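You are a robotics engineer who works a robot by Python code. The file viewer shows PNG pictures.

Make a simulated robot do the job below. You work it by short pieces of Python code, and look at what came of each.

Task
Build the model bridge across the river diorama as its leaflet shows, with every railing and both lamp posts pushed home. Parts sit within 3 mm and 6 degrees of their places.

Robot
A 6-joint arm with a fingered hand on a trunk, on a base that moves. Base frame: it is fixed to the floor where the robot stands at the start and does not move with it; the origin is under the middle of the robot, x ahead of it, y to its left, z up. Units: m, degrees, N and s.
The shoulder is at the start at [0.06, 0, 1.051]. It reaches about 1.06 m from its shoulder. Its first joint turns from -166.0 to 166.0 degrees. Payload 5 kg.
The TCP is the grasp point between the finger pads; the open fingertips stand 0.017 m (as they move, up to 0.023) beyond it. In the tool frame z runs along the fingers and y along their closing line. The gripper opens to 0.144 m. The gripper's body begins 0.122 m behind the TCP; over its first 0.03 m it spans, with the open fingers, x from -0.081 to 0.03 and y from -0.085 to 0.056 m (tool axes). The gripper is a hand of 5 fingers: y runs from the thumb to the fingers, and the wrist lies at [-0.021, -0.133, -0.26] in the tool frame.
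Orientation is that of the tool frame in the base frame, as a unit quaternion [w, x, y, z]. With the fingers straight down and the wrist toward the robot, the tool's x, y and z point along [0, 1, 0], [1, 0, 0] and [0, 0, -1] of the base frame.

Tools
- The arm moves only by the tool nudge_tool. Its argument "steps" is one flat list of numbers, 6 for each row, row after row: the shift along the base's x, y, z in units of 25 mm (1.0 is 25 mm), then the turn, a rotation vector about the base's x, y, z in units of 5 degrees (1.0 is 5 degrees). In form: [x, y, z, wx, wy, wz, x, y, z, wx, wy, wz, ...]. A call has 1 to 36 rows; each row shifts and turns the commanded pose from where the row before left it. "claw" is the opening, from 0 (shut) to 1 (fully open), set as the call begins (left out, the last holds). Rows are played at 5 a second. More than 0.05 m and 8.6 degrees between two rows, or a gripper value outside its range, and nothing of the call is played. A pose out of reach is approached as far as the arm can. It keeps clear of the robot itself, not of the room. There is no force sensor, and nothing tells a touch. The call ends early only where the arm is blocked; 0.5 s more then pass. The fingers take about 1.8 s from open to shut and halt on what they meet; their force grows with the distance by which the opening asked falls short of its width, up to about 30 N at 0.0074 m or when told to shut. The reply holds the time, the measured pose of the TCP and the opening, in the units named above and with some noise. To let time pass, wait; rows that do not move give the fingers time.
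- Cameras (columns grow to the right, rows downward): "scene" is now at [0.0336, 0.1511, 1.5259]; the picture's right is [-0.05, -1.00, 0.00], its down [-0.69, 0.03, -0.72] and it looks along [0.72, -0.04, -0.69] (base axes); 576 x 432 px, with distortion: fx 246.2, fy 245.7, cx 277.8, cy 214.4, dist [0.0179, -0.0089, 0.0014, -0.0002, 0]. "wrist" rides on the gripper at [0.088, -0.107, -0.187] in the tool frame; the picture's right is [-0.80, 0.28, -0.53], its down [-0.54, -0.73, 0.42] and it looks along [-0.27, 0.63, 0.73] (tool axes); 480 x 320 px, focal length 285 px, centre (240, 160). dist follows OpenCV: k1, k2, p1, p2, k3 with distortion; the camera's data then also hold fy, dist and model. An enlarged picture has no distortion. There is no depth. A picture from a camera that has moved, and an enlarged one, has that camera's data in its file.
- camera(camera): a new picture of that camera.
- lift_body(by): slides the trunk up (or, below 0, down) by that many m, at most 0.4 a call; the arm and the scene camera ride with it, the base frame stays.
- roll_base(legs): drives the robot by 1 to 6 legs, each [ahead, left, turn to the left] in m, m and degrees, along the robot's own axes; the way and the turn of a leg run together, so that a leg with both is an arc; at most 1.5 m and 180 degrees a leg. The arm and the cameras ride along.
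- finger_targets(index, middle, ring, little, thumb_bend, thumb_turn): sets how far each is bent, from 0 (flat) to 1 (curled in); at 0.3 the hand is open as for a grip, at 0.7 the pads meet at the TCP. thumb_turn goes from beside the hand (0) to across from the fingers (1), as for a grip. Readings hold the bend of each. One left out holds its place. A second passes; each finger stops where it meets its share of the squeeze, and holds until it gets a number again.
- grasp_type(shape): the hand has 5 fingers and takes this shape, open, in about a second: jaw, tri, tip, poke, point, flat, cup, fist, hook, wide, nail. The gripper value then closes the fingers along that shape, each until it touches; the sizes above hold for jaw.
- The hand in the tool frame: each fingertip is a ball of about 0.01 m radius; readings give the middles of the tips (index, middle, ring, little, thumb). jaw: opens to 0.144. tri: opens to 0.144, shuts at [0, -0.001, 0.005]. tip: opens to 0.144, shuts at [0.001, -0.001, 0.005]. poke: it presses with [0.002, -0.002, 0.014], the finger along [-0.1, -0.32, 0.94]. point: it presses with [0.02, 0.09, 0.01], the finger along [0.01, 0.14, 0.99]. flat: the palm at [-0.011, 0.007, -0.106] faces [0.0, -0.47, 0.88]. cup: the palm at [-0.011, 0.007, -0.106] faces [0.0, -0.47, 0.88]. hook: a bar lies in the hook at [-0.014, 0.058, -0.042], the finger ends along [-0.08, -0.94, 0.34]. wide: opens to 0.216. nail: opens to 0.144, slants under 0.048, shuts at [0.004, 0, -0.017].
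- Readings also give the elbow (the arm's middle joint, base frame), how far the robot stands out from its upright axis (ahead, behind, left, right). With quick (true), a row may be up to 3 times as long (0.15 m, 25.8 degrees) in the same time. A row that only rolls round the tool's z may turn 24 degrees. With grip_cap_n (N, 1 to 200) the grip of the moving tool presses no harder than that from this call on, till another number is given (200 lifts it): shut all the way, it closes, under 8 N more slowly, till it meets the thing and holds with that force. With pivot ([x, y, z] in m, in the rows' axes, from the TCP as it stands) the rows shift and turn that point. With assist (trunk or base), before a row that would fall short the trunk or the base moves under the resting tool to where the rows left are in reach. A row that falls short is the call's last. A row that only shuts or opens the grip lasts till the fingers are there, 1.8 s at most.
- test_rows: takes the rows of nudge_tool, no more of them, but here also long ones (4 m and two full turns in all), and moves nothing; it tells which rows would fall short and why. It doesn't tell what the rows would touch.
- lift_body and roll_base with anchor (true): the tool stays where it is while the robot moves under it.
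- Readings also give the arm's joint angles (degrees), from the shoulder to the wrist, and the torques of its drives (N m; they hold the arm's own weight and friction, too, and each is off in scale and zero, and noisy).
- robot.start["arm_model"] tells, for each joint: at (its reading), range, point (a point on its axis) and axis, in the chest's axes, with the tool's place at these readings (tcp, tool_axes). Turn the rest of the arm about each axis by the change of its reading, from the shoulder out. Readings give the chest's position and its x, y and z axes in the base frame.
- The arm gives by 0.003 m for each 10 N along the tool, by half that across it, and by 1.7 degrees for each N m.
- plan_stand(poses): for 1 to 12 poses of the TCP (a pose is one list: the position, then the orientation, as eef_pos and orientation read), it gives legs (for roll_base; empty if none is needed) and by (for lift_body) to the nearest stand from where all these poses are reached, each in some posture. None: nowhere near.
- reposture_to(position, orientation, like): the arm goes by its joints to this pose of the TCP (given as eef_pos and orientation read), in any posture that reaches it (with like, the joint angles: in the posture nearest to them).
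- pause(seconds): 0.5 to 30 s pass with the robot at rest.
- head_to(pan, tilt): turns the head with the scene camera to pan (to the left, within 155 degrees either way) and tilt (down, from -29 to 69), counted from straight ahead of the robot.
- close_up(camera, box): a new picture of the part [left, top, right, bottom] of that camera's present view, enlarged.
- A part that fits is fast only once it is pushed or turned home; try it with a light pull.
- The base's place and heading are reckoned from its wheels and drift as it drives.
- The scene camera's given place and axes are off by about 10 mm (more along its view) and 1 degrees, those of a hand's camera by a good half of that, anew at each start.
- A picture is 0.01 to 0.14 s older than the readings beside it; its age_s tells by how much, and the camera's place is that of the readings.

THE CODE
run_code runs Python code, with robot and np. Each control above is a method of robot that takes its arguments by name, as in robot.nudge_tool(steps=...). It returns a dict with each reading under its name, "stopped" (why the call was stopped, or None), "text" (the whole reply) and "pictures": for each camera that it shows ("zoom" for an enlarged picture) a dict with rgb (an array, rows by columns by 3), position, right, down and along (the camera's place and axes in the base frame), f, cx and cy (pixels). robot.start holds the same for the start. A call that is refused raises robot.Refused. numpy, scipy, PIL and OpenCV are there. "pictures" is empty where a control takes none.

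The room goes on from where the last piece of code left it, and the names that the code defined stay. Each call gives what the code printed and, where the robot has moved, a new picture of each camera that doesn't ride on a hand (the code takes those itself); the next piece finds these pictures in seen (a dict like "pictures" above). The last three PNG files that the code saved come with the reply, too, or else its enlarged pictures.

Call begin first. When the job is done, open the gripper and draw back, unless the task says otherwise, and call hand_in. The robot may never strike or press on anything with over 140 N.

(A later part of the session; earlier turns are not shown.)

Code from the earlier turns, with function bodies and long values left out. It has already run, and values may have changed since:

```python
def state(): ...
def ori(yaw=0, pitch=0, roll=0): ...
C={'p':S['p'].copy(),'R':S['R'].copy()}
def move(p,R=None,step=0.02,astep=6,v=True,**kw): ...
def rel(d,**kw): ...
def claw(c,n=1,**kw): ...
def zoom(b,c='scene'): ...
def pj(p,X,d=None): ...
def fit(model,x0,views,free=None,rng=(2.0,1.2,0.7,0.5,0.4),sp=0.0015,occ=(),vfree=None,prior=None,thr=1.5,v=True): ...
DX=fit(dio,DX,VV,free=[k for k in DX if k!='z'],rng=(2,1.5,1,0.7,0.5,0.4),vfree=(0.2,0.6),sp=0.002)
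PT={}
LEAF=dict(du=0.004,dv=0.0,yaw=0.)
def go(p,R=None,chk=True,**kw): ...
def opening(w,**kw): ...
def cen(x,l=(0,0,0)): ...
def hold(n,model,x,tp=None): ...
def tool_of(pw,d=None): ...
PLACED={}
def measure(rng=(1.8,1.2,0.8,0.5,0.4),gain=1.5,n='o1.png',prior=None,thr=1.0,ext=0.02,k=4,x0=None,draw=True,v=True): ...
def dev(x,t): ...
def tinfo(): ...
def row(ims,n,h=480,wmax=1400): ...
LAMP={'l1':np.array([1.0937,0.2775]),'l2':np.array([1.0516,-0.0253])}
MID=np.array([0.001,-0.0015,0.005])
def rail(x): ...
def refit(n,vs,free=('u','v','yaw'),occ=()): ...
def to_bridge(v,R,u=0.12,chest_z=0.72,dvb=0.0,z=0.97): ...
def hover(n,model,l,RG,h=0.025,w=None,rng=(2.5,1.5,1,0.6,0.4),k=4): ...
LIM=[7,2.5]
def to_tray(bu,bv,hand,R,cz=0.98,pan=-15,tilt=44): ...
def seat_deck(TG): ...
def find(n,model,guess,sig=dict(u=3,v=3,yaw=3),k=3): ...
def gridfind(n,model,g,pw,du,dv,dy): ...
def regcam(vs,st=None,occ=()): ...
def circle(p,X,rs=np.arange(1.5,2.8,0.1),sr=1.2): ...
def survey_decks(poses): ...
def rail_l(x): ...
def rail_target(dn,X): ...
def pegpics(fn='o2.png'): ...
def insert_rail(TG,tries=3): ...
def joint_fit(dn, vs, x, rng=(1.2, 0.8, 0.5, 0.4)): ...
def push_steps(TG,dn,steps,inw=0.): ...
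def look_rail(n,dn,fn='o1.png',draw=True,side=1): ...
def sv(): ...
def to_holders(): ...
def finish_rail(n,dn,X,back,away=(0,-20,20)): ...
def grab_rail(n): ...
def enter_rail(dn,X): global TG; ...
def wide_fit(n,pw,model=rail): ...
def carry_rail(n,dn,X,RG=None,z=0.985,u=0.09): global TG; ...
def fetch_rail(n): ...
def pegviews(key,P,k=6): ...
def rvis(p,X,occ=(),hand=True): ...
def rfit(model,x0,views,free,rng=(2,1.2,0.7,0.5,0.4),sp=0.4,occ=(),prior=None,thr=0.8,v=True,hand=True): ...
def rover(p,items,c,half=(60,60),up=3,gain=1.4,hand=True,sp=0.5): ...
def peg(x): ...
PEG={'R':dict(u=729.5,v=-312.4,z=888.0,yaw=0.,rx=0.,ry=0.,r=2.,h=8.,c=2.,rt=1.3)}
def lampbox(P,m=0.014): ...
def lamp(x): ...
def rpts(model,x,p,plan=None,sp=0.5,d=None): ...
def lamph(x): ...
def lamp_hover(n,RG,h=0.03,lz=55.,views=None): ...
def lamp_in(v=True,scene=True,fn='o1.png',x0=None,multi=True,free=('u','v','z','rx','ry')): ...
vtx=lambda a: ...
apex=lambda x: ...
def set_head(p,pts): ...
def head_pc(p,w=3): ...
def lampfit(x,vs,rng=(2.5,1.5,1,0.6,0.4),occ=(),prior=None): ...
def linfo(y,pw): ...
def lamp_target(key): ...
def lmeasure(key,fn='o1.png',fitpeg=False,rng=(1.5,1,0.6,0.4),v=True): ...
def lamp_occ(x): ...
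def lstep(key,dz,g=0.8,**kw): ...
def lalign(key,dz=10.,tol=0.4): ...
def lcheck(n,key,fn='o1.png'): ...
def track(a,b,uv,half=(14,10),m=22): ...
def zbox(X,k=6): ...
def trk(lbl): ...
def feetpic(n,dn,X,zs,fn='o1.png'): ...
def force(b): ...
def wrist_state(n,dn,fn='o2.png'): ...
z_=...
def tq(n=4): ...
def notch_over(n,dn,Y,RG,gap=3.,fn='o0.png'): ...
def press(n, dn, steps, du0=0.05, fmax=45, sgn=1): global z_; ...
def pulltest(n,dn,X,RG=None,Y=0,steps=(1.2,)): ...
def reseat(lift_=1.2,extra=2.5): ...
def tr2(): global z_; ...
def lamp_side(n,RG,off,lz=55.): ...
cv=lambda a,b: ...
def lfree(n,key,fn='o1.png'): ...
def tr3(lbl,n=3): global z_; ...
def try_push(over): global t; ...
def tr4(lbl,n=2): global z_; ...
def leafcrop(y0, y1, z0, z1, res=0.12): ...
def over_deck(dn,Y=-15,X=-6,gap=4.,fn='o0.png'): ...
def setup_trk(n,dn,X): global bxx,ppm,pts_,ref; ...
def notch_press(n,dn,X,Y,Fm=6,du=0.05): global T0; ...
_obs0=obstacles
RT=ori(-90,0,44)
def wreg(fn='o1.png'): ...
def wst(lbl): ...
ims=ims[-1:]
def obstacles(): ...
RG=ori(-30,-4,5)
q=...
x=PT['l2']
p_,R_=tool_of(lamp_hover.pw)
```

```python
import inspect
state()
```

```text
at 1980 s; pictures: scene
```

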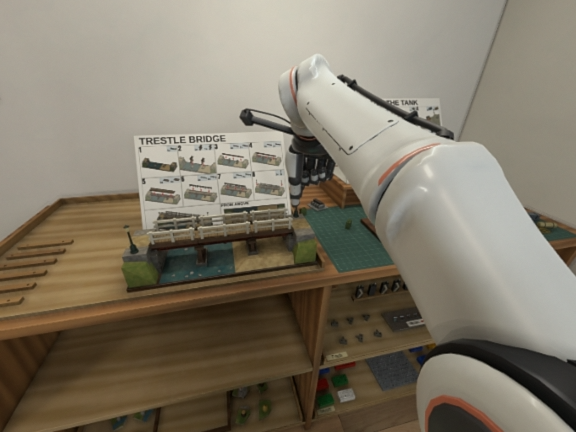

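```python
x=PT['l2'];print(x,C['p'],state()['grip_width'])
bxx=zbox(cen(x,(0,8,10)));ref=zoom(bxx);regcam([ref]);pts_={'foot':(cen(x,(0,0,5)),(19,14)),'rail':(cen(PT['r5'],(0,-41,12)),(14,20))}
a=pj(ref,np.array([cen(x,(0,0,5)),cen(x,(0,0,5))+[0,0.001,0]]));ppm=np.linalg.norm(a[1]-a[0]);print(ppm)
T0=tq(4)[0];tr3('open')
r=claw(0,grip_cap_n=8);print(r['grip_width']);tr3('shut')
rel([0,0,0.8],v=False);tr3('+0.8')
rel([0,0,0.7],v=False);tr3('+1.5')
from PIL import Image
Image.fromarray(np.hstack([ref['rgb'],z_['rgb']])).save('o1.png')
```

```text
{'u': 727.9158793174665, 'v': -312.51832739265626, 'z': 889.030710159108, 'yaw': -29.896307238657315, 'rx': 0.13770697692410852, 'ry': 0.11793184404461153, 'r0': 7.834730296925876, 'z0': 2.8647317359097872, 'r1': 5.89157310152887, 'z1': 14.0, 'z2': 18.0, 'r2': 2.52257693387221, 'z3': 50.0, 'r3': 1.7035327948108825, 'r4': 2.9544276042146795, 'z4': 60.0, 'r5': 3.924798124005806, 'z5': 67.2662383944537, 'rr': 5.913508453898825, 'zr': 61.508904558859086} [ 0.7271 -0.3136  0.9479] 0.0231
2.144676420574309
open [-0.5 -0.2 -0.3] {'foot': [-0.01, 0.02], 'rail': [0.0, -0.01]}
0.0007
shut [-3.1 -3.5 -5.9] {'foot': [0.09, 0.09], 'rail': [0.12, 0.03]}
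+0.8 [-4.9 -5.3 -6.1] {'foot': [0.18, 0.14], 'rail': [0.2, 0.03]}
+1.5 [-0.6 -0.1 -0.9] {'foot': [0.07, 1.67], 'rail': [0.03, 0.23]}
at 1992 s; pictures: scene, o1.png
```

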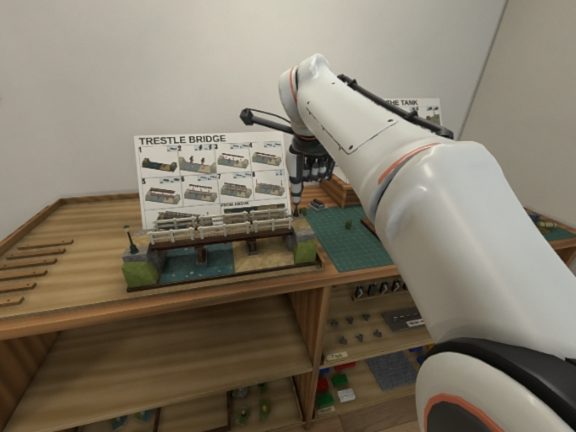

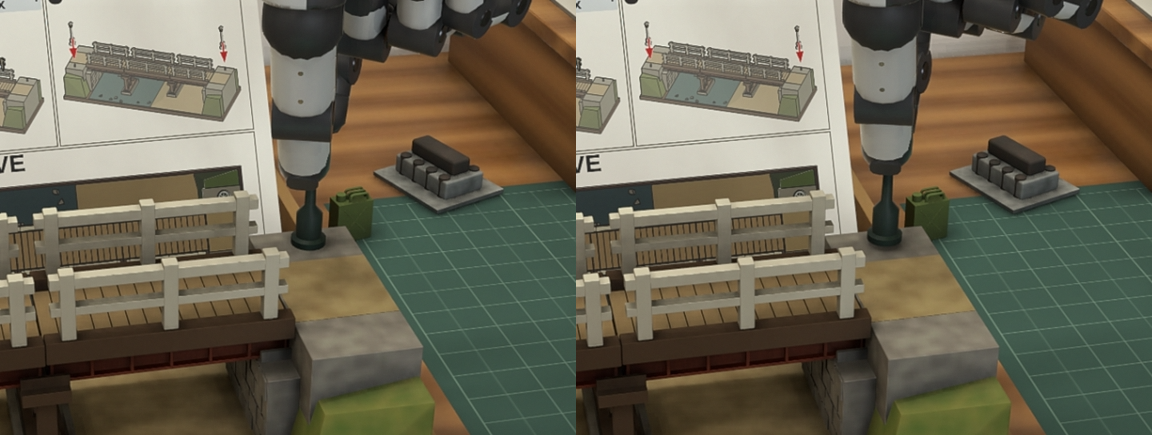

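```python
tot=0
for i in range(14):
    rel([0,0,-0.3],v=False);tot-=0.3;F,t=tr3(f'{tot:.1f}',4)
    if F[1]>4: break
print(C['p'])
```

```text
-0.3 [-0.1 -0.  -0.9] {'foot': [0.07, 1.69], 'rail': [0.03, 0.23]}
-0.6 [-0.4 -0.4 -1. ] {'foot': [0.07, 1.69], 'rail': [0.03, 0.24]}
-0.9 [-0.3  0.  -0.7] {'foot': [0.05, 1.18], 'rail': [0.03, 0.24]}
-1.2 [-0.3  0.1 -0.6] {'foot': [0.05, 1.18], 'rail': [0.03, 0.24]}
-1.5 [-0.1 -0.2 -0.7] {'foot': [0.05, 0.72], 'rail': [0.03, 0.25]}
-1.8 [-0.1  0.2 -0.5] {'foot': [0.05, 0.72], 'rail': [0.03, 0.25]}
-2.1 [-0.1 -0.  -0.7] {'foot': [-0.0, 0.33], 'rail': [0.03, 0.27]}
-2.4 [ 0.3 -0.1 -0.7] {'foot': [-0.0, 0.33], 'rail': [0.05, 0.27]}
-2.7 [1.6 0.5 0.4] {'foot': [0.01, 0.17], 'rail': [0.02, 0.26]}
-3.0 [1.7 1.1 0.4] {'foot': [0.01, 0.17], 'rail': [0.02, 0.27]}
-3.3 [1.3 1.4 0.3] {'foot': [0.0, 0.17], 'rail': [0.04, 0.27]}
-3.6 [4.1 3.2 2.5] {'foot': [-0.09, 0.11], 'rail': [-0.02, 0.26]}
-3.9 [4.3 2.9 2.7] {'foot': [-0.09, 0.11], 'rail': [-0.03, 0.26]}
-4.2 [4.1 2.4 2.4] {'foot': [-0.09, 0.11], 'rail': [-0.03, 0.26]}
[ 0.7271 -0.3136  0.9452]
at 2025 s; pictures: scene, 5928_zoom.png, 5934_zoom.png, 5940_zoom.png
```

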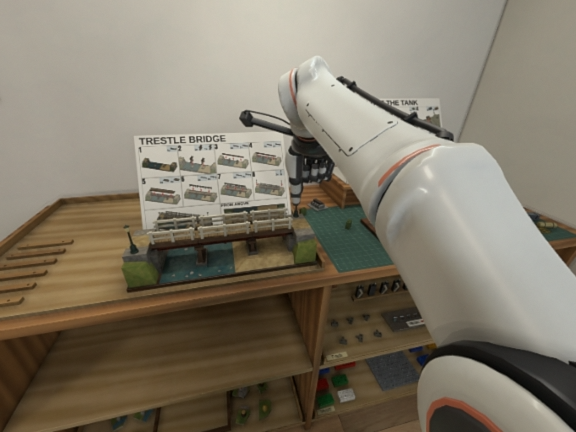

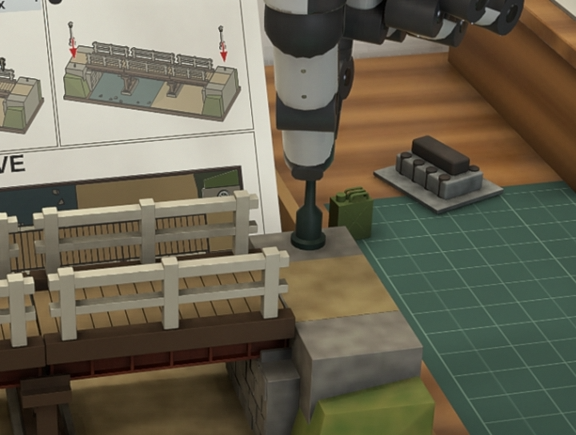

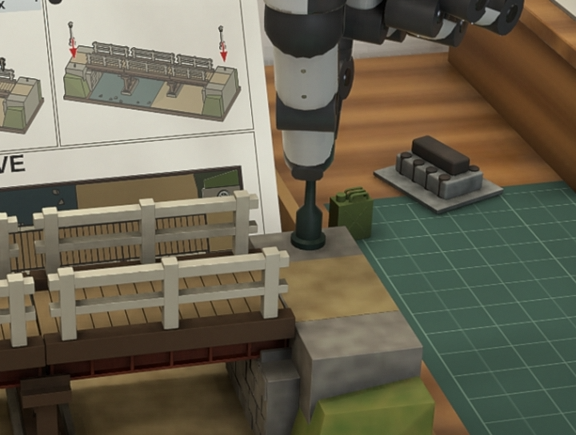

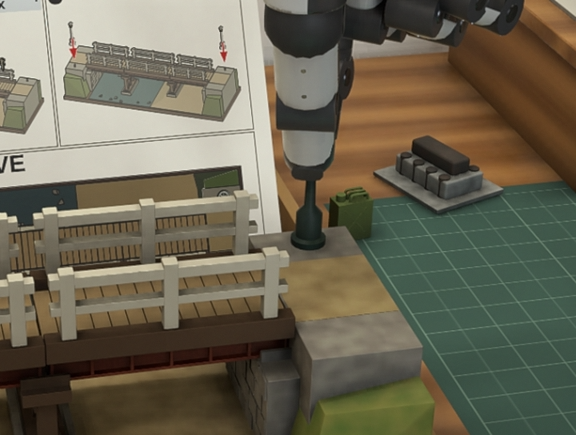

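```python
for i in range(9):
    rel([0,0,0.5],v=False);tot+=0.5;F,t=tr3(f'{tot:.1f}',4)
    if F[1]<-2.8 or t['foot'][1]>0.7: break
print(C['p'])
```

```text
-3.7 [4.  2.3 2.4] {'foot': [-0.1, 0.12], 'rail': [-0.02, 0.27]}
-3.2 [3.2 2.8 1. ] {'foot': [0.04, 0.15], 'rail': [0.04, 0.28]}
-2.7 [-0.6 -0.  -1.1] {'foot': [-0.01, 0.28], 'rail': [0.04, 0.29]}
-2.2 [-0.4 -0.5 -0.9] {'foot': [-0.01, 0.27], 'rail': [0.04, 0.3]}
-1.7 [-0.5  0.2 -0.5] {'foot': [0.02, 0.56], 'rail': [0.04, 0.3]}
-1.2 [-0.   0.2 -0.6] {'foot': [0.01, 0.91], 'rail': [0.04, 0.31]}
[ 0.7271 -0.3136  0.9482]
at 2040 s; pictures: scene, 5965_zoom.png, 5971_zoom.png, 5977_zoom.png
```

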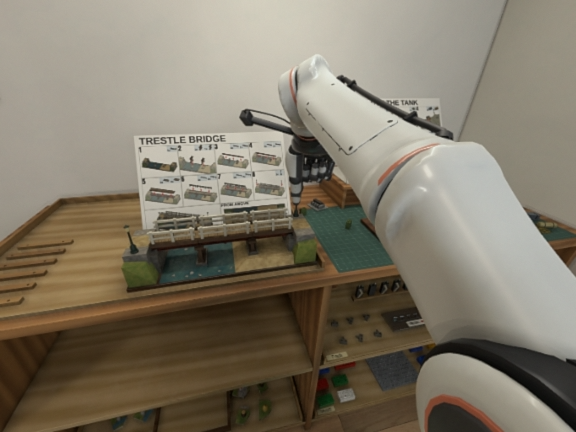

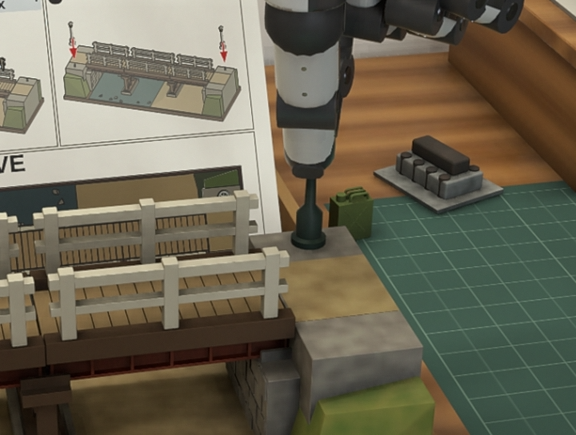

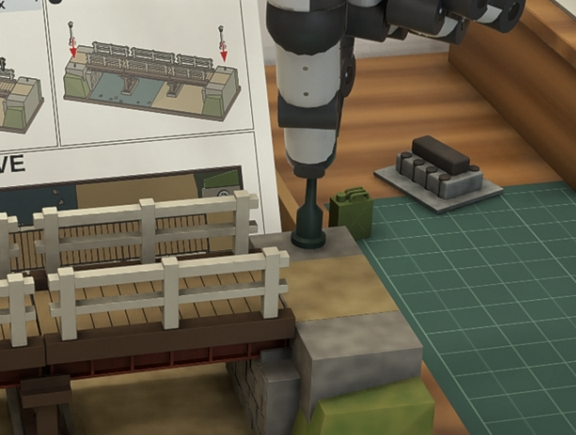

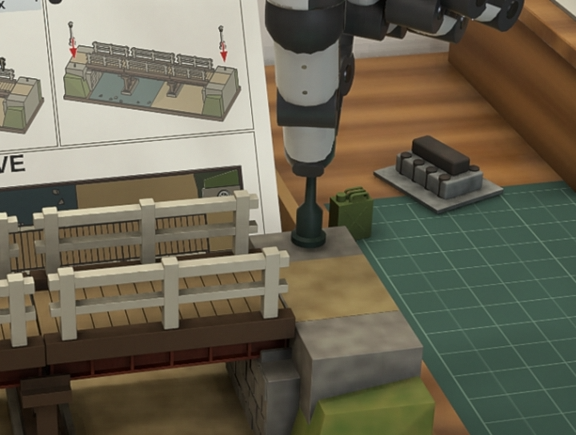

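```python
def pp(Fm,tr=None,maxd=16,pull=2.5,key='foot',st=0.5):
    tr=tr or tr3;tot=0
    for i in range(maxd):
        rel([0,0,-st],v=False);tot-=st;F,t=tr(f'dn {tot:.1f}',3)
        if F[1]>Fm: break
    z0=t[key][1]
    for i in range(maxd):
        rel([0,0,0.5],v=False);tot+=0.5;F,t=tr(f'up {tot:.1f}',3)
        if F[1]<-pull or t[key][1]>z0+0.7: break
pp(6)
```

```text
dn -0.5 [-0.6  0.3 -0.8] {'foot': [0.01, 0.91], 'rail': [0.04, 0.32]}
dn -1.0 [ 0.3 -1.2 -0.6] {'foot': [-0.02, 0.33], 'rail': [0.04, 0.31]}
dn -1.5 [1.2 1.3 0.2] {'foot': [0.01, 0.22], 'rail': [0.04, 0.31]}
dn -2.0 [1.5 1.  0.2] {'foot': [0.01, 0.22], 'rail': [0.04, 0.32]}
dn -2.5 [4.  2.9 2.4] {'foot': [-0.03, 0.12], 'rail': [0.01, 0.29]}
dn -3.0 [4.6 2.7 2.3] {'foot': [0.03, 0.15], 'rail': [0.03, 0.3]}
dn -3.5 [4.5 2.6 2.3] {'foot': [0.04, 0.16], 'rail': [0.04, 0.31]}
dn -4.0 [5.8 4.6 3.5] {'foot': [-0.03, 0.12], 'rail': [0.01, 0.3]}
dn -4.5 [6.  4.1 3.3] {'foot': [-0.0, 0.14], 'rail': [0.02, 0.3]}
dn -5.0 [6.8 4.7 3.7] {'foot': [0.07, 0.16], 'rail': [0.04, 0.31]}
dn -5.5 [7.7 5.9 4.4] {'foot': [-0.03, 0.13], 'rail': [-0.0, 0.31]}
dn -6.0 [7.9 5.8 4. ] {'foot': [-0.04, 0.14], 'rail': [-0.0, 0.32]}
dn -6.5 [7.7 5.2 4.3] {'foot': [-0.04, 0.15], 'rail': [-0.0, 0.32]}
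dn -7.0 [8.7 6.6 6.5] {'foot': [-0.07, 0.09], 'rail': [-0.02, 0.32]}
up -6.5 [8.3 6.2 6.5] {'foot': [-0.07, 0.1], 'rail': [-0.03, 0.31]}
up -6.0 [7.3 5.5 5.2] {'foot': [-0.13, 0.11], 'rail': [-0.04, 0.3]}
up -5.5 [7.2 5.6 5.6] {'foot': [-0.15, 0.11], 'rail': [-0.06, 0.31]}
up -5.0 [7.1 5.7 5.4] {'foot': [-0.15, 0.12], 'rail': [-0.06, 0.32]}
up -4.5 [5.2 4.  3.6] {'foot': [-0.16, 0.15], 'rail': [-0.04, 0.33]}
up -4.0 [5.  3.8 2.8] {'foot': [-0.07, 0.16], 'rail': [0.0, 0.34]}
up -3.5 [2.8 2.2 2.5] {'foot': [-0.12, 0.15], 'rail': [-0.01, 0.35]}
up -3.0 [2.8 1.9 2.7] {'foot': [-0.13, 0.14], 'rail': [-0.01, 0.34]}
up -2.5 [-0.4  0.2 -0.3] {'foot': [0.01, 0.29], 'rail': [0.03, 0.36]}
up -2.0 [-0.6 -0.7  0. ] {'foot': [0.01, 0.28], 'rail': [0.03, 0.37]}
up -1.5 [-0.6 -0.2 -0.5] {'foot': [-0.14, 0.88], 'rail': [0.02, 0.37]}
at 2086 s; pictures: scene, 6093_zoom.png, 6098_zoom.png, 6103_zoom.png
```

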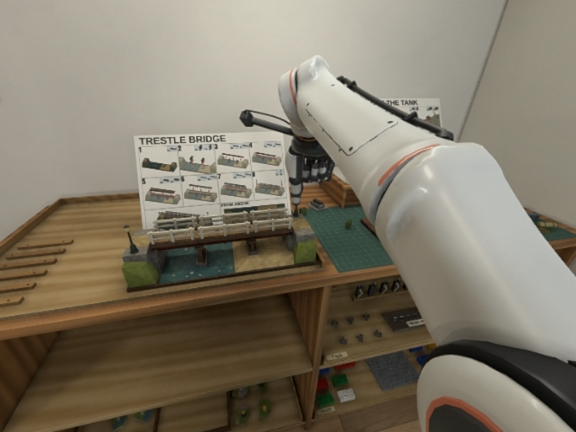

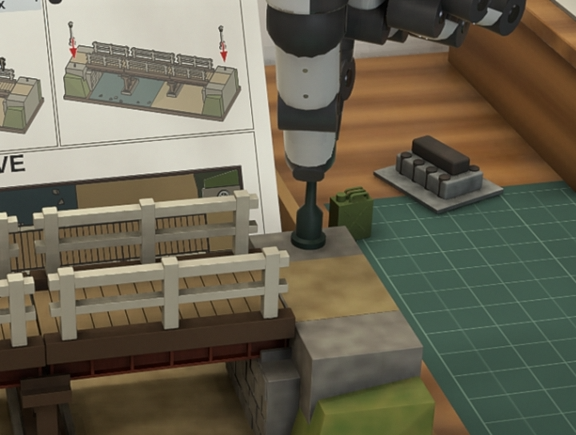

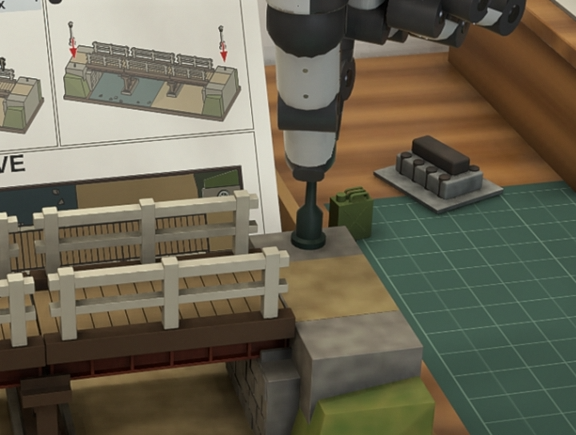

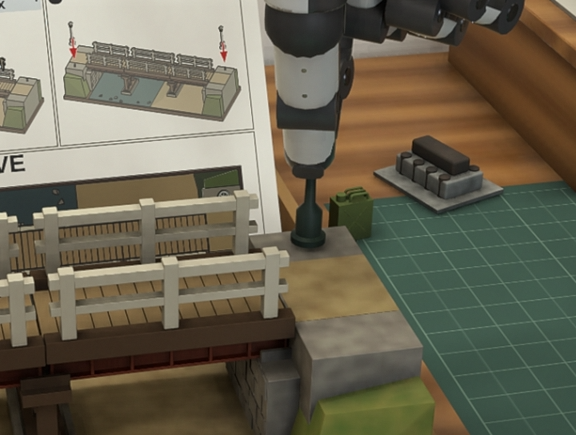

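```python
print(PEG, [ (k,v) for k,v in DX.items()])
rel([0,0,3.2],v=False,step=0.001);tr3('up4')
robot.pause(seconds=1.0)
rel([0,0,-3.0],v=False,step=0.001);tr3('back')
pp(2.5)
```

```text
{'R': {'u': 728.2973057959676, 'v': -312.08544033425363, 'z': 888.8442995876708, 'yaw': 0.0, 'rx': 0.0, 'ry': 0.0, 'r': 2.121923281153014, 'h': 7.8268011490968386, 'c': 1.952924415915517, 'rt': 1.053226233272216}, 'L': {'u': 648.1993832135652, 'v': 67.3957363590809, 'z': 888.747530994339, 'yaw': 0.0, 'rx': 0.0, 'ry': 0.0, 'r': 2.0420176868022715, 'h': 8.034009344295038, 'c': 1.8279079594452272, 'rt': 1.346343706979978}} [('u', 688.7), ('v', -122.9), ('z', 810.0), ('yaw', 0.0), ('Xa', 51.9537359296956), ('Ya', 165.11033736559014), ('Yb', 211.38396401012088), ('za', 78.13914924803865), ('Xl', 37.975831435085844), ('Yl', 150.23263558495412), ('zl', 59.7584165418623), ('Ys', 62.03704798781176), ('sx', 29.27042570618434), ('sy', 9.28374239379892), ('t', 3.16585645713693), ('z1', 16.77840245610608), ('z2', 30.346141681443186)]
up4 [-0.9  0.2  0.2] {'foot': [0.06, 3.58], 'rail': [0.03, 0.37]}
back [-0.1 -0.4 -0.4] {'foot': [-0.23, 0.89], 'rail': [0.02, 0.37]}
dn -0.5 [-0.3 -0.5 -0.1] {'foot': [0.0, 0.32], 'rail': [0.0, 0.12]}
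dn -1.0 [-0.1 -0.1 -0.1] {'foot': [0.02, 0.32], 'rail': [0.0, 0.13]}
dn -1.5 [ 0.3 -0.   0.3] {'foot': [-0.21, 0.17], 'rail': [0.01, 0.36]}
dn -2.0 [2.7 1.8 1.6] {'foot': [-0.22, 0.14], 'rail': [-0.02, 0.35]}
dn -2.5 [2.8 1.2 1.3] {'foot': [-0.22, 0.14], 'rail': [-0.02, 0.36]}
dn -3.0 [5.1 3.4 2.9] {'foot': [-0.1, 0.16], 'rail': [0.0, 0.36]}
up -2.5 [5.1 3.2 3.4] {'foot': [-0.09, 0.17], 'rail': [0.01, 0.36]}
up -2.0 [2.6 1.6 1.6] {'foot': [-0.02, 0.17], 'rail': [0.02, 0.37]}
up -1.5 [3.  2.4 1.6] {'foot': [-0.03, 0.17], 'rail': [0.02, 0.36]}
up -1.0 [-0.8 -0.9 -0.4] {'foot': [-0.03, 0.24], 'rail': [0.03, 0.37]}
up -0.5 [-0.5  0.3  0.1] {'foot': [0.01, 0.5], 'rail': [0.03, 0.37]}
up 0.0 [-0.3  0.1 -0.4] {'foot': [-0.03, 0.42], 'rail': [0.03, 0.38]}
up 0.5 [-0.2 -0.1 -0.3] {'foot': [0.31, 0.68], 'rail': [0.03, 0.38]}
up 1.0 [-0.4 -1.  -0.1] {'foot': [-0.03, 1.33], 'rail': [0.03, 0.38]}
at 2119 s; pictures: scene, 6175_zoom.png, 6180_zoom.png, 6185_zoom.png
```

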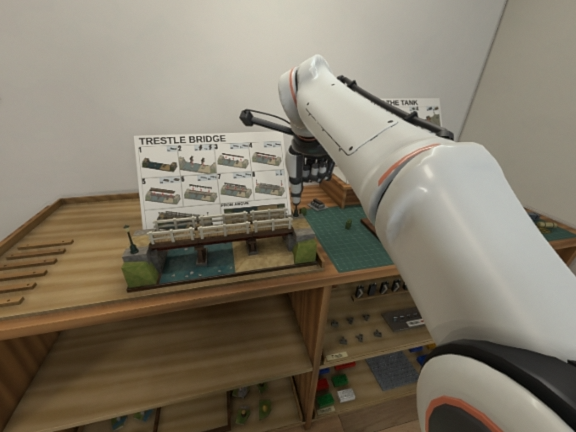

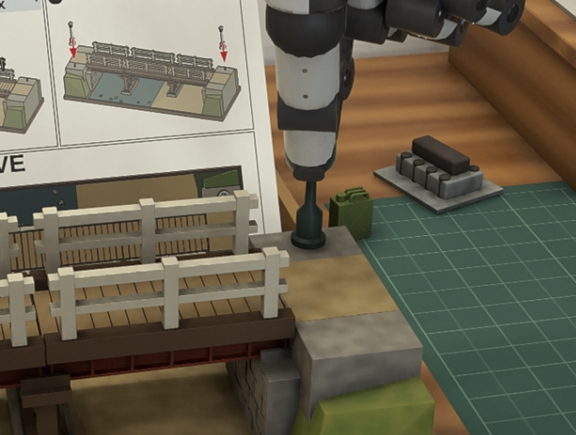

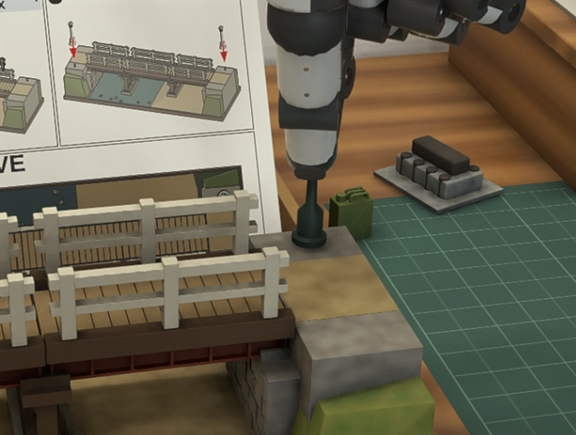

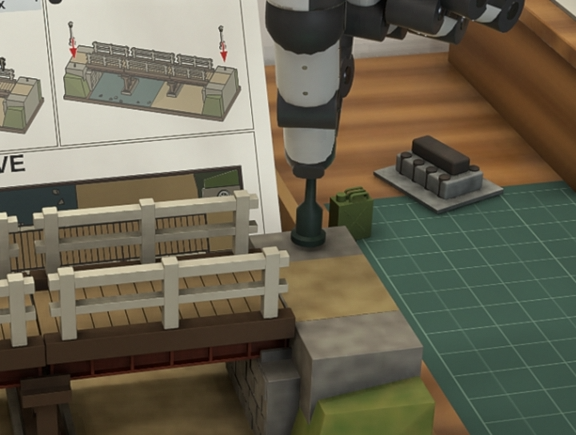

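```python
p_before=C['p'].copy()
rel([0,0,11],v=False,step=0.002);z1=zoom(bxx)
robot.pause(seconds=1.0)
for i in range(5):
    rel([0,0,-2],v=False,step=0.001);t_=tq(2)[0];d=t_-T0;F=np.round((d[1]/0.55,d[3]/0.46,d[5]/0.155),1);print(i,F)
    if F[1]>1.5: break
z2=zoom(bxx)
Image.fromarray(np.hstack([z1['rgb'],z2['rgb']])).save('o1.png')
tr3('back')
```

```text
0 [-0.2 -0.8 -0.6]
1 [ 0.2 -0.  -0.2]
2 [-0.6 -0.3 -0. ]
3 [-0.4 -0.1 -0.3]
4 [-1.2 -0.6 -0.2]
back [-0.1 -0.4 -0.3] {'foot': [-0.15, 2.54], 'rail': [0.02, 0.37]}
at 2132 s; pictures: scene, o1.png
```

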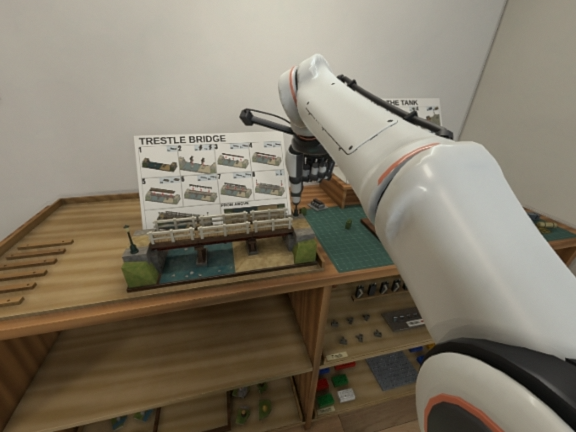

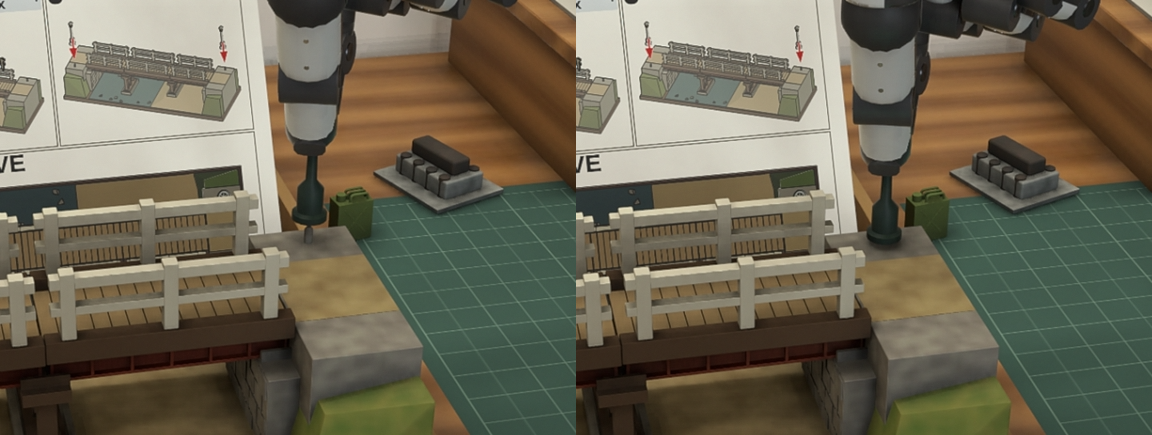

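```python
rel([0,0,-1.5],v=False,step=0.001);pp(2.5)
```

```text
dn -0.5 [ 0.2 -0.5 -0.4] {'foot': [0.16, 0.52], 'rail': [-0.01, 0.37]}
dn -1.0 [-0.3  0.1 -0.2] {'foot': [0.15, 0.52], 'rail': [-0.01, 0.37]}
dn -1.5 [-0.3 -0.3 -0.3] {'foot': [0.25, 0.12], 'rail': [-0.01, 0.37]}
dn -2.0 [1.7 1.  0.8] {'foot': [0.27, 0.01], 'rail': [-0.01, 0.37]}
dn -2.5 [1.6 0.9 1.3] {'foot': [0.17, 0.19], 'rail': [-0.03, 0.37]}
dn -3.0 [1.3 2.2 1. ] {'foot': [0.17, 0.19], 'rail': [-0.03, 0.37]}
dn -3.5 [4.9 3.1 2. ] {'foot': [-0.07, 0.12], 'rail': [-0.07, 0.12]}
up -3.0 [5.4 3.6 1.3] {'foot': [-0.07, 0.11], 'rail': [-0.07, 0.12]}
up -2.5 [2.8 2.  0. ] {'foot': [0.03, 0.15], 'rail': [0.02, 0.15]}
up -2.0 [ 2.7  1.2 -0.5] {'foot': [-0.06, 0.16], 'rail': [-0.05, 0.15]}
up -1.5 [-0.8 -1.5 -3.8] {'foot': [0.04, 0.2], 'rail': [0.04, 0.2]}
up -1.0 [-0.2 -1.  -3.5] {'foot': [0.05, 0.22], 'rail': [0.05, 0.2]}
up -0.5 [-1.2 -1.7 -1.3] {'foot': [-0.03, 0.21], 'rail': [-0.02, 0.21]}
up 0.0 [-4.2 -4.2 -6.2] {'foot': [0.03, 0.27], 'rail': [0.06, 0.23]}
at 2159 s; pictures: scene, 6271_zoom.png, 6276_zoom.png, 6281_zoom.png
```

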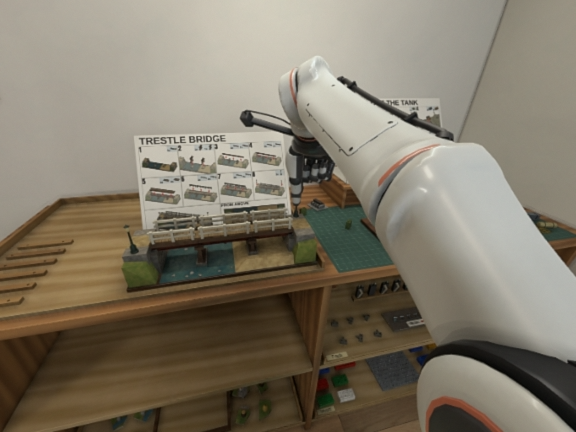

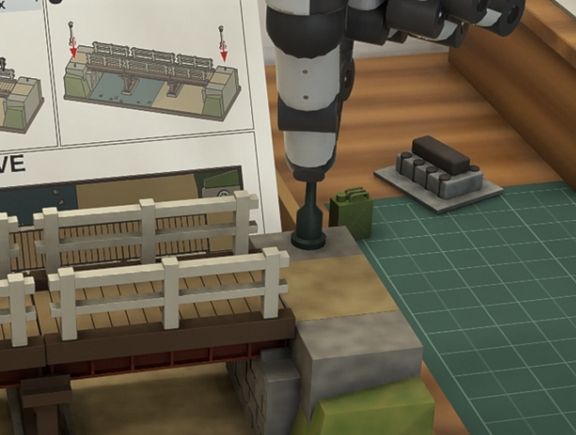

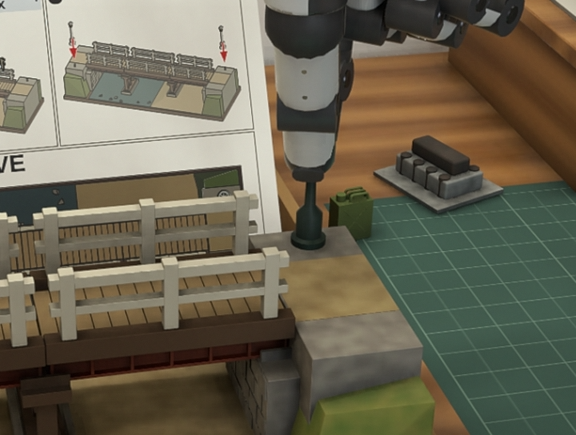

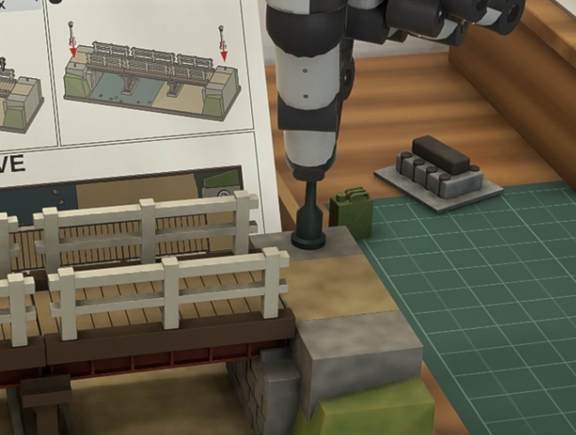

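```python
rel([0,0,-1.0],v=False);F,t=tr3('relax')
for i in range(3):
    if F[1]>-0.3: break
    rel([0,0,-0.5],v=False);F,t=tr3('relax')
r=opening(0.022);tr3('open')
rel([0,0,12],v=False,step=0.003);tr3('up');rel([0,0,22],v=False,step=0.005)
y=lcheck('l2','R');LAMP['l2']=np.array([0.7283,-0.3121])
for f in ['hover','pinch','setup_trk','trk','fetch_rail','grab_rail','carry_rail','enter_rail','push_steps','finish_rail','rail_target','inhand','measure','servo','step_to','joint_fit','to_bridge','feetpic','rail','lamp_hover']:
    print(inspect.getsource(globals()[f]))
```

```text
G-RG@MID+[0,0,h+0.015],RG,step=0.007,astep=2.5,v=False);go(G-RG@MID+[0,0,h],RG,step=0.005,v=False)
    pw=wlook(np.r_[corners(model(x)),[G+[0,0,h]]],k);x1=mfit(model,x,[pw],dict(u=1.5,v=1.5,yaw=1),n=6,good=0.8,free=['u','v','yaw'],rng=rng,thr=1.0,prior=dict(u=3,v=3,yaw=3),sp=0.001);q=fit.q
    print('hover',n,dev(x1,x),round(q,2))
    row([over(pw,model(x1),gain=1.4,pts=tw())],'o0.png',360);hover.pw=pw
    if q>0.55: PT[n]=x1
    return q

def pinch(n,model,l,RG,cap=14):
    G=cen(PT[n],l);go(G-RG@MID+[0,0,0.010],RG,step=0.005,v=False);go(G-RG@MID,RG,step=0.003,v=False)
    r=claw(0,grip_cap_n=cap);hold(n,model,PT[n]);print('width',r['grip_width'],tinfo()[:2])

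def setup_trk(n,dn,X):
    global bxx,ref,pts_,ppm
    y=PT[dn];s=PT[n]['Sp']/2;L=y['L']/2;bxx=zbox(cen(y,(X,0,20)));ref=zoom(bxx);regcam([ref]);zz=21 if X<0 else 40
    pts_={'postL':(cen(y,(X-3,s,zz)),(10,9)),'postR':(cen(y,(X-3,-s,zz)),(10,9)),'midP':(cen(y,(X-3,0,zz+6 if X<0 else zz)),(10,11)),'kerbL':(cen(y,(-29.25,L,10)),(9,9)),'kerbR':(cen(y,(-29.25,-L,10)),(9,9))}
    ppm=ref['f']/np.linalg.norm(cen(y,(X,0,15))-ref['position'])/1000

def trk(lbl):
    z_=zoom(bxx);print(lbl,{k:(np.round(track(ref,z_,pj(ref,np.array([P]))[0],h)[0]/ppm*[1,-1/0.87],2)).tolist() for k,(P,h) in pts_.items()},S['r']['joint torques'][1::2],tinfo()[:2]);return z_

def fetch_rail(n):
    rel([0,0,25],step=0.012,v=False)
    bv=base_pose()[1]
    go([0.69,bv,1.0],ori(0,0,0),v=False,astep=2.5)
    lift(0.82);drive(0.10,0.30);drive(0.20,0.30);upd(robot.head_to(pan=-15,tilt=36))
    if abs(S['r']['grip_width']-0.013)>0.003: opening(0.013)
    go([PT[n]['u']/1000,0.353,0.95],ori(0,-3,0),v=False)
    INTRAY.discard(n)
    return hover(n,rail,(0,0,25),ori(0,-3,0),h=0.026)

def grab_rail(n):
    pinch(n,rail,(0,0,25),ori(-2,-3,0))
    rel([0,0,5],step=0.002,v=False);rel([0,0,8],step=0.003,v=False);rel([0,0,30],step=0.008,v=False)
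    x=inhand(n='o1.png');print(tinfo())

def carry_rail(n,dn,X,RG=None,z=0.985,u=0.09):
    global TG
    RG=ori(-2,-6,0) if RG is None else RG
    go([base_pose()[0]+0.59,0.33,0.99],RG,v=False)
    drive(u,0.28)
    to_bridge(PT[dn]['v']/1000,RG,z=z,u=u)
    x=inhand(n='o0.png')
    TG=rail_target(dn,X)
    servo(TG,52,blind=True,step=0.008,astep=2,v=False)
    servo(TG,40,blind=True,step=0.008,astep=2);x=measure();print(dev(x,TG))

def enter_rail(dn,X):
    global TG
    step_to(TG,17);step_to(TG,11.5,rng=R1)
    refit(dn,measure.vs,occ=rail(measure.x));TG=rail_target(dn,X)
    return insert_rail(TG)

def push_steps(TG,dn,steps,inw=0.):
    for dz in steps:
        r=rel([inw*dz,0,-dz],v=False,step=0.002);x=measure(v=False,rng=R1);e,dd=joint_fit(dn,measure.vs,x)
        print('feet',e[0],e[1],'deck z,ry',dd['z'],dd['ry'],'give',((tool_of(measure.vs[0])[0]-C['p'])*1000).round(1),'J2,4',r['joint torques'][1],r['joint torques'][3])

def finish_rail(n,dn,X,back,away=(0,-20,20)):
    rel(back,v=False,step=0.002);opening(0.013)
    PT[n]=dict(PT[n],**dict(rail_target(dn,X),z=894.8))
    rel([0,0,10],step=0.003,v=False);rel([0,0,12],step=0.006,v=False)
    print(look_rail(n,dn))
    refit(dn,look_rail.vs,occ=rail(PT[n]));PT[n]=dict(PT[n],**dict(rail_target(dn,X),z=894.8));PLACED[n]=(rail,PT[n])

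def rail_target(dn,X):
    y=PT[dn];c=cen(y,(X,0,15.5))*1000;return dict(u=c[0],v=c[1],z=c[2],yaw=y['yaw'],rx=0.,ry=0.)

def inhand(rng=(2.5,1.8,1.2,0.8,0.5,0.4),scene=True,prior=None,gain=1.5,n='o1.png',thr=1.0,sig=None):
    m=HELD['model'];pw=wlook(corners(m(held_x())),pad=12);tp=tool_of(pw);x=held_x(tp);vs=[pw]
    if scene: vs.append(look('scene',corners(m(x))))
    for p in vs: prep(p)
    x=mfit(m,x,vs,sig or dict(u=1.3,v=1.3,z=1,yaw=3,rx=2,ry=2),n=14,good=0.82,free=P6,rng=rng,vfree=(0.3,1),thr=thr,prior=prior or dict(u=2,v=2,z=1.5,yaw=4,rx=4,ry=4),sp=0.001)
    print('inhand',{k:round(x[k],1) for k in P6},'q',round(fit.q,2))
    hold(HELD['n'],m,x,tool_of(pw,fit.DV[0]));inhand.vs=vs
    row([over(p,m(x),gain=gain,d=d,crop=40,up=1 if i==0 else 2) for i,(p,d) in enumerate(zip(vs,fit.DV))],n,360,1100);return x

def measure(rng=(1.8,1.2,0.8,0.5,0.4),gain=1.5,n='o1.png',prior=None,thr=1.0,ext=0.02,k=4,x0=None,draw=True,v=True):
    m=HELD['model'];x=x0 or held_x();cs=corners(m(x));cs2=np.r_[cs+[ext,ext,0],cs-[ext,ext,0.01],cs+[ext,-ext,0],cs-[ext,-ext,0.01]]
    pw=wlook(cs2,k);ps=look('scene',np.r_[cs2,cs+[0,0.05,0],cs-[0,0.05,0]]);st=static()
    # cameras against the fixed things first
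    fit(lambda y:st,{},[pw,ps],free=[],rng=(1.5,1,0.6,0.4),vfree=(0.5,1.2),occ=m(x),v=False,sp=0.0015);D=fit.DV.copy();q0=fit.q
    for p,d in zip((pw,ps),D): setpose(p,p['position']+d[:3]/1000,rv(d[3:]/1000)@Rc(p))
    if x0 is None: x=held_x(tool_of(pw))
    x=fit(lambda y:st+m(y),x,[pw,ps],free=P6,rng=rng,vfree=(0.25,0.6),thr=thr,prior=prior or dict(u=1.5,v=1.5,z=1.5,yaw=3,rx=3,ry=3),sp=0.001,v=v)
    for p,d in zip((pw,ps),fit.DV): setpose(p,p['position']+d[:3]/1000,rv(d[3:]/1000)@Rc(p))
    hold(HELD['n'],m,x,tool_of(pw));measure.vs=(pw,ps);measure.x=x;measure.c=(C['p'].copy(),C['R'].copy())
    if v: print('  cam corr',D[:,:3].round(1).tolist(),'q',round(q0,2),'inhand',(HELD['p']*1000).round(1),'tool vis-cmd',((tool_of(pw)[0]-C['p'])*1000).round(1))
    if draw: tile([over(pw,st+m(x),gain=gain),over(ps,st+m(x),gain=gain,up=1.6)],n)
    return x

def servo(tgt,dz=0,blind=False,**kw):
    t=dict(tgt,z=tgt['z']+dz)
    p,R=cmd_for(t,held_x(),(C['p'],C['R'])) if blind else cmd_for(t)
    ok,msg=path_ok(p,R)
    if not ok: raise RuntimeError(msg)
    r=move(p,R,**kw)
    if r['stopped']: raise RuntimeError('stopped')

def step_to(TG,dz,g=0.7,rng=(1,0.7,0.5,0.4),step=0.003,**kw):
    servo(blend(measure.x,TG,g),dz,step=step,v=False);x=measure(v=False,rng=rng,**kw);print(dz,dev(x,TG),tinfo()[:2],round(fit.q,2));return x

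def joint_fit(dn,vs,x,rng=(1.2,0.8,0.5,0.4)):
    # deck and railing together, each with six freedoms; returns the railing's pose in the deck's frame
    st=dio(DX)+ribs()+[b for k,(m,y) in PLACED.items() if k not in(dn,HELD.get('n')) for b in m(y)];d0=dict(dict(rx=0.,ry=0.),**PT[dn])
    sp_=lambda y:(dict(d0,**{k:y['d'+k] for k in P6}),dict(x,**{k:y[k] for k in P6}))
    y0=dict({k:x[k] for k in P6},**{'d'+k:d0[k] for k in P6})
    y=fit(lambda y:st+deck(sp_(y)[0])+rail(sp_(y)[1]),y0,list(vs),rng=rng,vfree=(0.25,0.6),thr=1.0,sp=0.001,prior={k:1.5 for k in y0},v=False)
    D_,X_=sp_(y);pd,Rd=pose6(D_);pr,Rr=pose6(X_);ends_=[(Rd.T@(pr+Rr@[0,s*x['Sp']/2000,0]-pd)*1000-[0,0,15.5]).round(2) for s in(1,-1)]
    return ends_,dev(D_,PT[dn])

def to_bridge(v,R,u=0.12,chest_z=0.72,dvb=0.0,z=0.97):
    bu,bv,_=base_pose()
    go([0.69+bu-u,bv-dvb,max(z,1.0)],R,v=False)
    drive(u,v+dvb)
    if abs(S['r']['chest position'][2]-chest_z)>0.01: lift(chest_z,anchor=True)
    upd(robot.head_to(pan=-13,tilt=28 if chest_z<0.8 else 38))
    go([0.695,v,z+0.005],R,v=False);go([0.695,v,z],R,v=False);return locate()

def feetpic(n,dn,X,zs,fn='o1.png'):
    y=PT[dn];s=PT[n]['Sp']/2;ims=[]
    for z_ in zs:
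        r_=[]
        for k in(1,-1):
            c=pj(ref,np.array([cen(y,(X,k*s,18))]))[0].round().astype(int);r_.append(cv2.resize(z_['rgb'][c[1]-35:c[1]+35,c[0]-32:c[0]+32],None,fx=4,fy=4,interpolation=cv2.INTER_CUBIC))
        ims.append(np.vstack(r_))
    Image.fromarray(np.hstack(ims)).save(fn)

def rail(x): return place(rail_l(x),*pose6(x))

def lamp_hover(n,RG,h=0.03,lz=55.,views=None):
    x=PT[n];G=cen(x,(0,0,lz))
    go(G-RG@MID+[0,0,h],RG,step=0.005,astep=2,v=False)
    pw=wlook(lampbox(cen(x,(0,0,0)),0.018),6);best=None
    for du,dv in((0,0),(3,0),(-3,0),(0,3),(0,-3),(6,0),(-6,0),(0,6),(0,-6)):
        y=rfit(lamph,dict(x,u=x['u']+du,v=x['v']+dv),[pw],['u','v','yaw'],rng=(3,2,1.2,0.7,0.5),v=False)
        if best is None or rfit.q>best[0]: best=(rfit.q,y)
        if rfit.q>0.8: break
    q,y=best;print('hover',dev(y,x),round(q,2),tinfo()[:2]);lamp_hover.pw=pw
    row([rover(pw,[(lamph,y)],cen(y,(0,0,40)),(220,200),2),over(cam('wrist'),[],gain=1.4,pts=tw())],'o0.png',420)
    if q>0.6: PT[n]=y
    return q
at 2171 s; pictures: scene, o1.png
```

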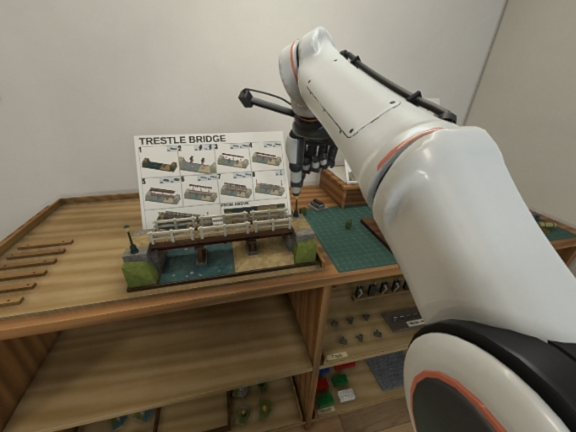

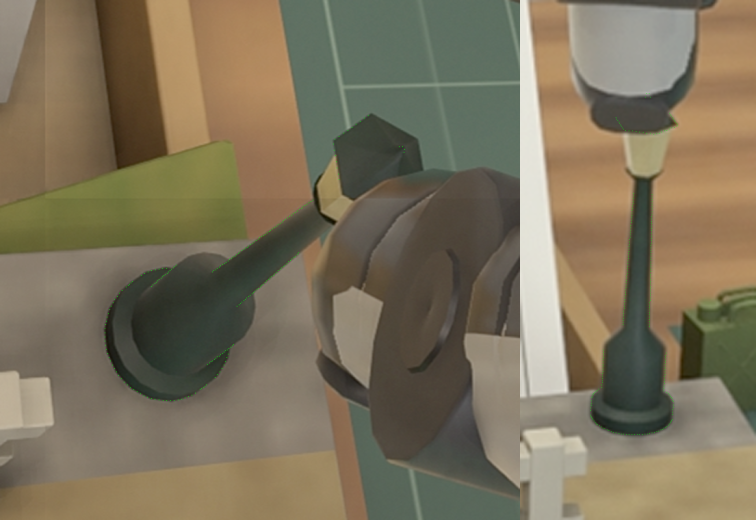

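```python
print(dev(y,lamp_target('R')))
for k in ['r0','r1','r2','r3','r4','r5','dB','dL','dA']: print(k,{a:round(b,2) for a,b in PT[k].items()})
print(list(PLACED),MID,LEAF)
```

```text
{'u': -0.64, 'v': -0.18, 'z': 0.58, 'yaw': -0.9, 'ry': 0.0, 'rx': 0.08}
r0 {'P': 5.78, 'H': 29.42, 'Rw': 4.72, 'Rh': 5.16, 'T1': 27.75, 'T2': 14.7, 'E': 6.98, 'u': np.float64(714.12), 'v': np.float64(-8.98), 'z': np.float64(894.8), 'yaw': 0.23, 'Sp': 82.0, 'Rh2': 4.1, 'rx': 0.0, 'ry': 0.0}
r1 {'P': 5.78, 'H': 29.42, 'Rw': 4.72, 'Rh': 5.16, 'T1': 27.75, 'T2': 14.7, 'E': 6.98, 'u': np.float64(714.07), 'v': np.float64(-122.34), 'z': 894.8, 'yaw': 0.11, 'Sp': 103.0, 'Rh2': 4.1, 'rx': 0.0, 'ry': 0.0}
r2 {'P': 5.78, 'H': 29.42, 'Rw': 4.72, 'Rh': 5.16, 'T1': 27.75, 'T2': 14.7, 'E': 6.98, 'u': np.float64(713.71), 'v': np.float64(-235.8), 'z': 894.8, 'yaw': -0.63, 'Sp': 82.0, 'Rh2': 4.1, 'rx': 0.0, 'ry': 0.0}
r3 {'P': 5.78, 'H': 29.42, 'Rw': 4.72, 'Rh': 5.16, 'T1': 27.75, 'T2': 14.7, 'E': 6.98, 'u': np.float64(663.3), 'v': np.float64(-9.3), 'z': 894.8, 'yaw': 0.1, 'Sp': 82.0, 'Rh2': 4.1, 'rx': 0.0, 'ry': 0.0}
r4 {'P': 5.78, 'H': 29.42, 'Rw': 4.72, 'Rh': 5.16, 'T1': 27.75, 'T2': 14.7, 'E': 6.98, 'u': np.float64(663.49), 'v': np.float64(-122.22), 'z': 894.8, 'yaw': 0.02, 'Sp': 103.0, 'Rh2': 4.1, 'rx': 0.0, 'ry': 0.0}
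r5 {'P': 5.78, 'H': 29.42, 'Rw': 4.72, 'Rh': 5.16, 'T1': 27.75, 'T2': 14.7, 'E': 6.98, 'u': np.float64(662.98), 'v': np.float64(-235.12), 'z': 894.8, 'yaw': -0.7, 'Sp': 82.0, 'Rh2': 4.1, 'rx': 0.0, 'ry': 0.0}
dB {'rx': 0.0, 'ry': 0.0, 'u': 688.65, 'v': -9.26, 'z': 878.8, 'yaw': 0.1, 'L': 101.5, 'W': 58.5, 'K': 7.85, 'T': 9.7, 'H': 15.5, 'U': 5.8}
dL {'rx': 0.0, 'ry': 0.0, 'u': 688.84, 'v': -122.21, 'z': 878.8, 'yaw': 0.02, 'L': 122.5, 'W': 58.5, 'K': 7.85, 'T': 9.7, 'H': 15.5, 'U': 5.8}
dA {'rx': 0.0, 'ry': 0.0, 'u': 688.33, 'v': -235.43, 'z': 878.8, 'yaw': -0.7, 'L': 101.5, 'W': 58.5, 'K': 7.85, 'T': 9.7, 'H': 15.5, 'U': 5.8}
['tA', 'tB', 'g5', 'g4', 'g3', 'g6', 'g2', 'g1', 'dL', 'dA', 'dB', 'r0', 'r1', 'r2', 'r3', 'r4', 'r5'] [ 0.001  -0.0015  0.005 ] {'du': np.float64(0.0026431048338376845), 'dv': np.float64(-0.08792405137049111), 'yaw': np.float64(0.2908504190455695)}
at 2171 s; pictures: none, as the robot has not moved
```

```python
rel([0,0,10],v=False)
RR=ori(-2,-6,0)
opening(0.013)
to_bridge(-0.235,RR,u=0.09,z=0.99)
def regrip(n,dn,X,RG,Y=0,cap=10,lz=25):
    global T0
    keep=dict(PT[n]);q=hover(n,rail,(0,Y,25),RG,h=0.026);G=cen(PT[n],(0,Y,lz));xh=dict(PT[n]);PT[n]=keep
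    go(G-RG@MID+[0,0,0.010],RG,step=0.005,v=False);go(G-RG@MID,RG,step=0.003,v=False)
    setup_trk(n,dn,X);T0=tq(4)[0];tr4('open')
    r=claw(0,grip_cap_n=cap);hold(n,rail,xh);print('w',r['grip_width'],tinfo()[:2]);tr4('shut')
regrip('r5','dA',-25.35,RR)
rel([0,0,1.5],v=False);tr4('+1.5')
```

```text
base [ 0.0895 -0.2338 -0.0968] None tcp [ 0.6897 -0.2363  1.0002]
{'u': '688.91±0.16', 'v': '-123.07±0.05', 'yaw': '0.05±0.05'} n 587 inl 0.86
hover r5 {'u': -0.51, 'v': 0.72, 'z': 0.0, 'yaw': 0.1, 'ry': 0.0, 'rx': 0.0} 0.89
open [ 0.8 -0.6 -0.3] {'postL': [-0.0, 0.15], 'postR': [-0.02, 0.1], 'midP': [-0.1, -0.07], 'kerbL': [-0.02, 0.02], 'kerbR': [-0.01, -0.01]}
w 0.0018 ([1.1, 9.0, 6.5], [-0.5, -13.9, 4.0])
shut [ 1.3 -0.5 -0.7] {'postL': [0.57, 0.86], 'postR': [0.19, 1.86], 'midP': [-0.47, 4.5], 'kerbL': [0.09, -0.37], 'kerbR': [-0.07, 0.2]}
+1.5 [ 0.6 -0.6 -0.1] {'postL': [0.77, 2.9], 'postR': [0.57, 2.97], 'midP': [-0.34, 5.95], 'kerbL': [0.09, -0.37], 'kerbR': [-0.07, 0.19]}
at 2190 s; pictures: scene, o0.png
```

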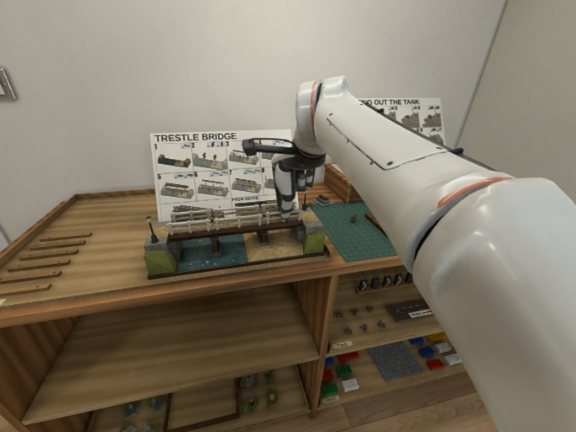

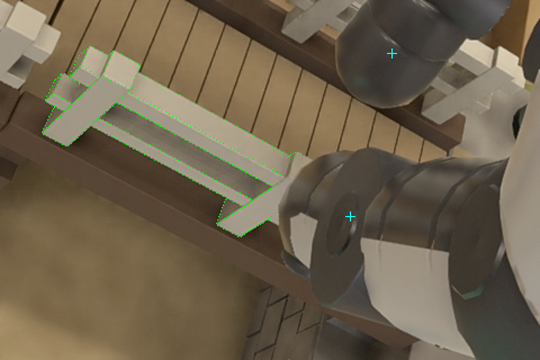

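```python
rel([0,0,3],v=False,step=0.001);tr4('+4.5');rel([0,0,4],v=False,step=0.002);rel([0,0,7],v=False,step=0.003)
n,dn,X='r5','dA',-25.35
del PLACED[n]
x=measure(x0=dict(PT[n],z=894.8+16.8),rng=(2.5,1.8,1.2,0.8,0.5,0.4));refit(dn,measure.vs,occ=rail(measure.x));TG=rail_target(dn,X);print(dev(x,TG),fit.q)
```

```text
+4.5 [ 1.  -0.5 -0.7] {'postL': [0.41, 6.24], 'postR': [0.43, 4.89], 'midP': [-0.13, 8.91], 'kerbL': [0.08, 0.02], 'kerbR': [-0.4, 0.94]}
{'u': '663.64±0.15', 'v': '-236.40±0.08', 'z': '910.96±0.12', 'yaw': '-0.85±0.18', 'ry': '-0.66±0.28', 'rx': '-0.39±0.13'} n 6710 inl 0.68
  cam corr [[0.7, 0.0, -0.1], [0.6, -0.1, 0.0]] q 0.64 inhand [ 0.6 -3.6 29. ] tool vis-cmd [ 0.3 -0.7 -0. ]
{'u': '688.57±0.06', 'v': '-236.16±0.05', 'yaw': '0.08±0.08'} n 5521 inl 0.73
{'u': 0.42, 'v': -0.2, 'z': 16.66, 'yaw': -0.93, 'ry': -0.66, 'rx': -0.39} 0.7341061401919942
at 2194 s; pictures: scene, o1.png
```

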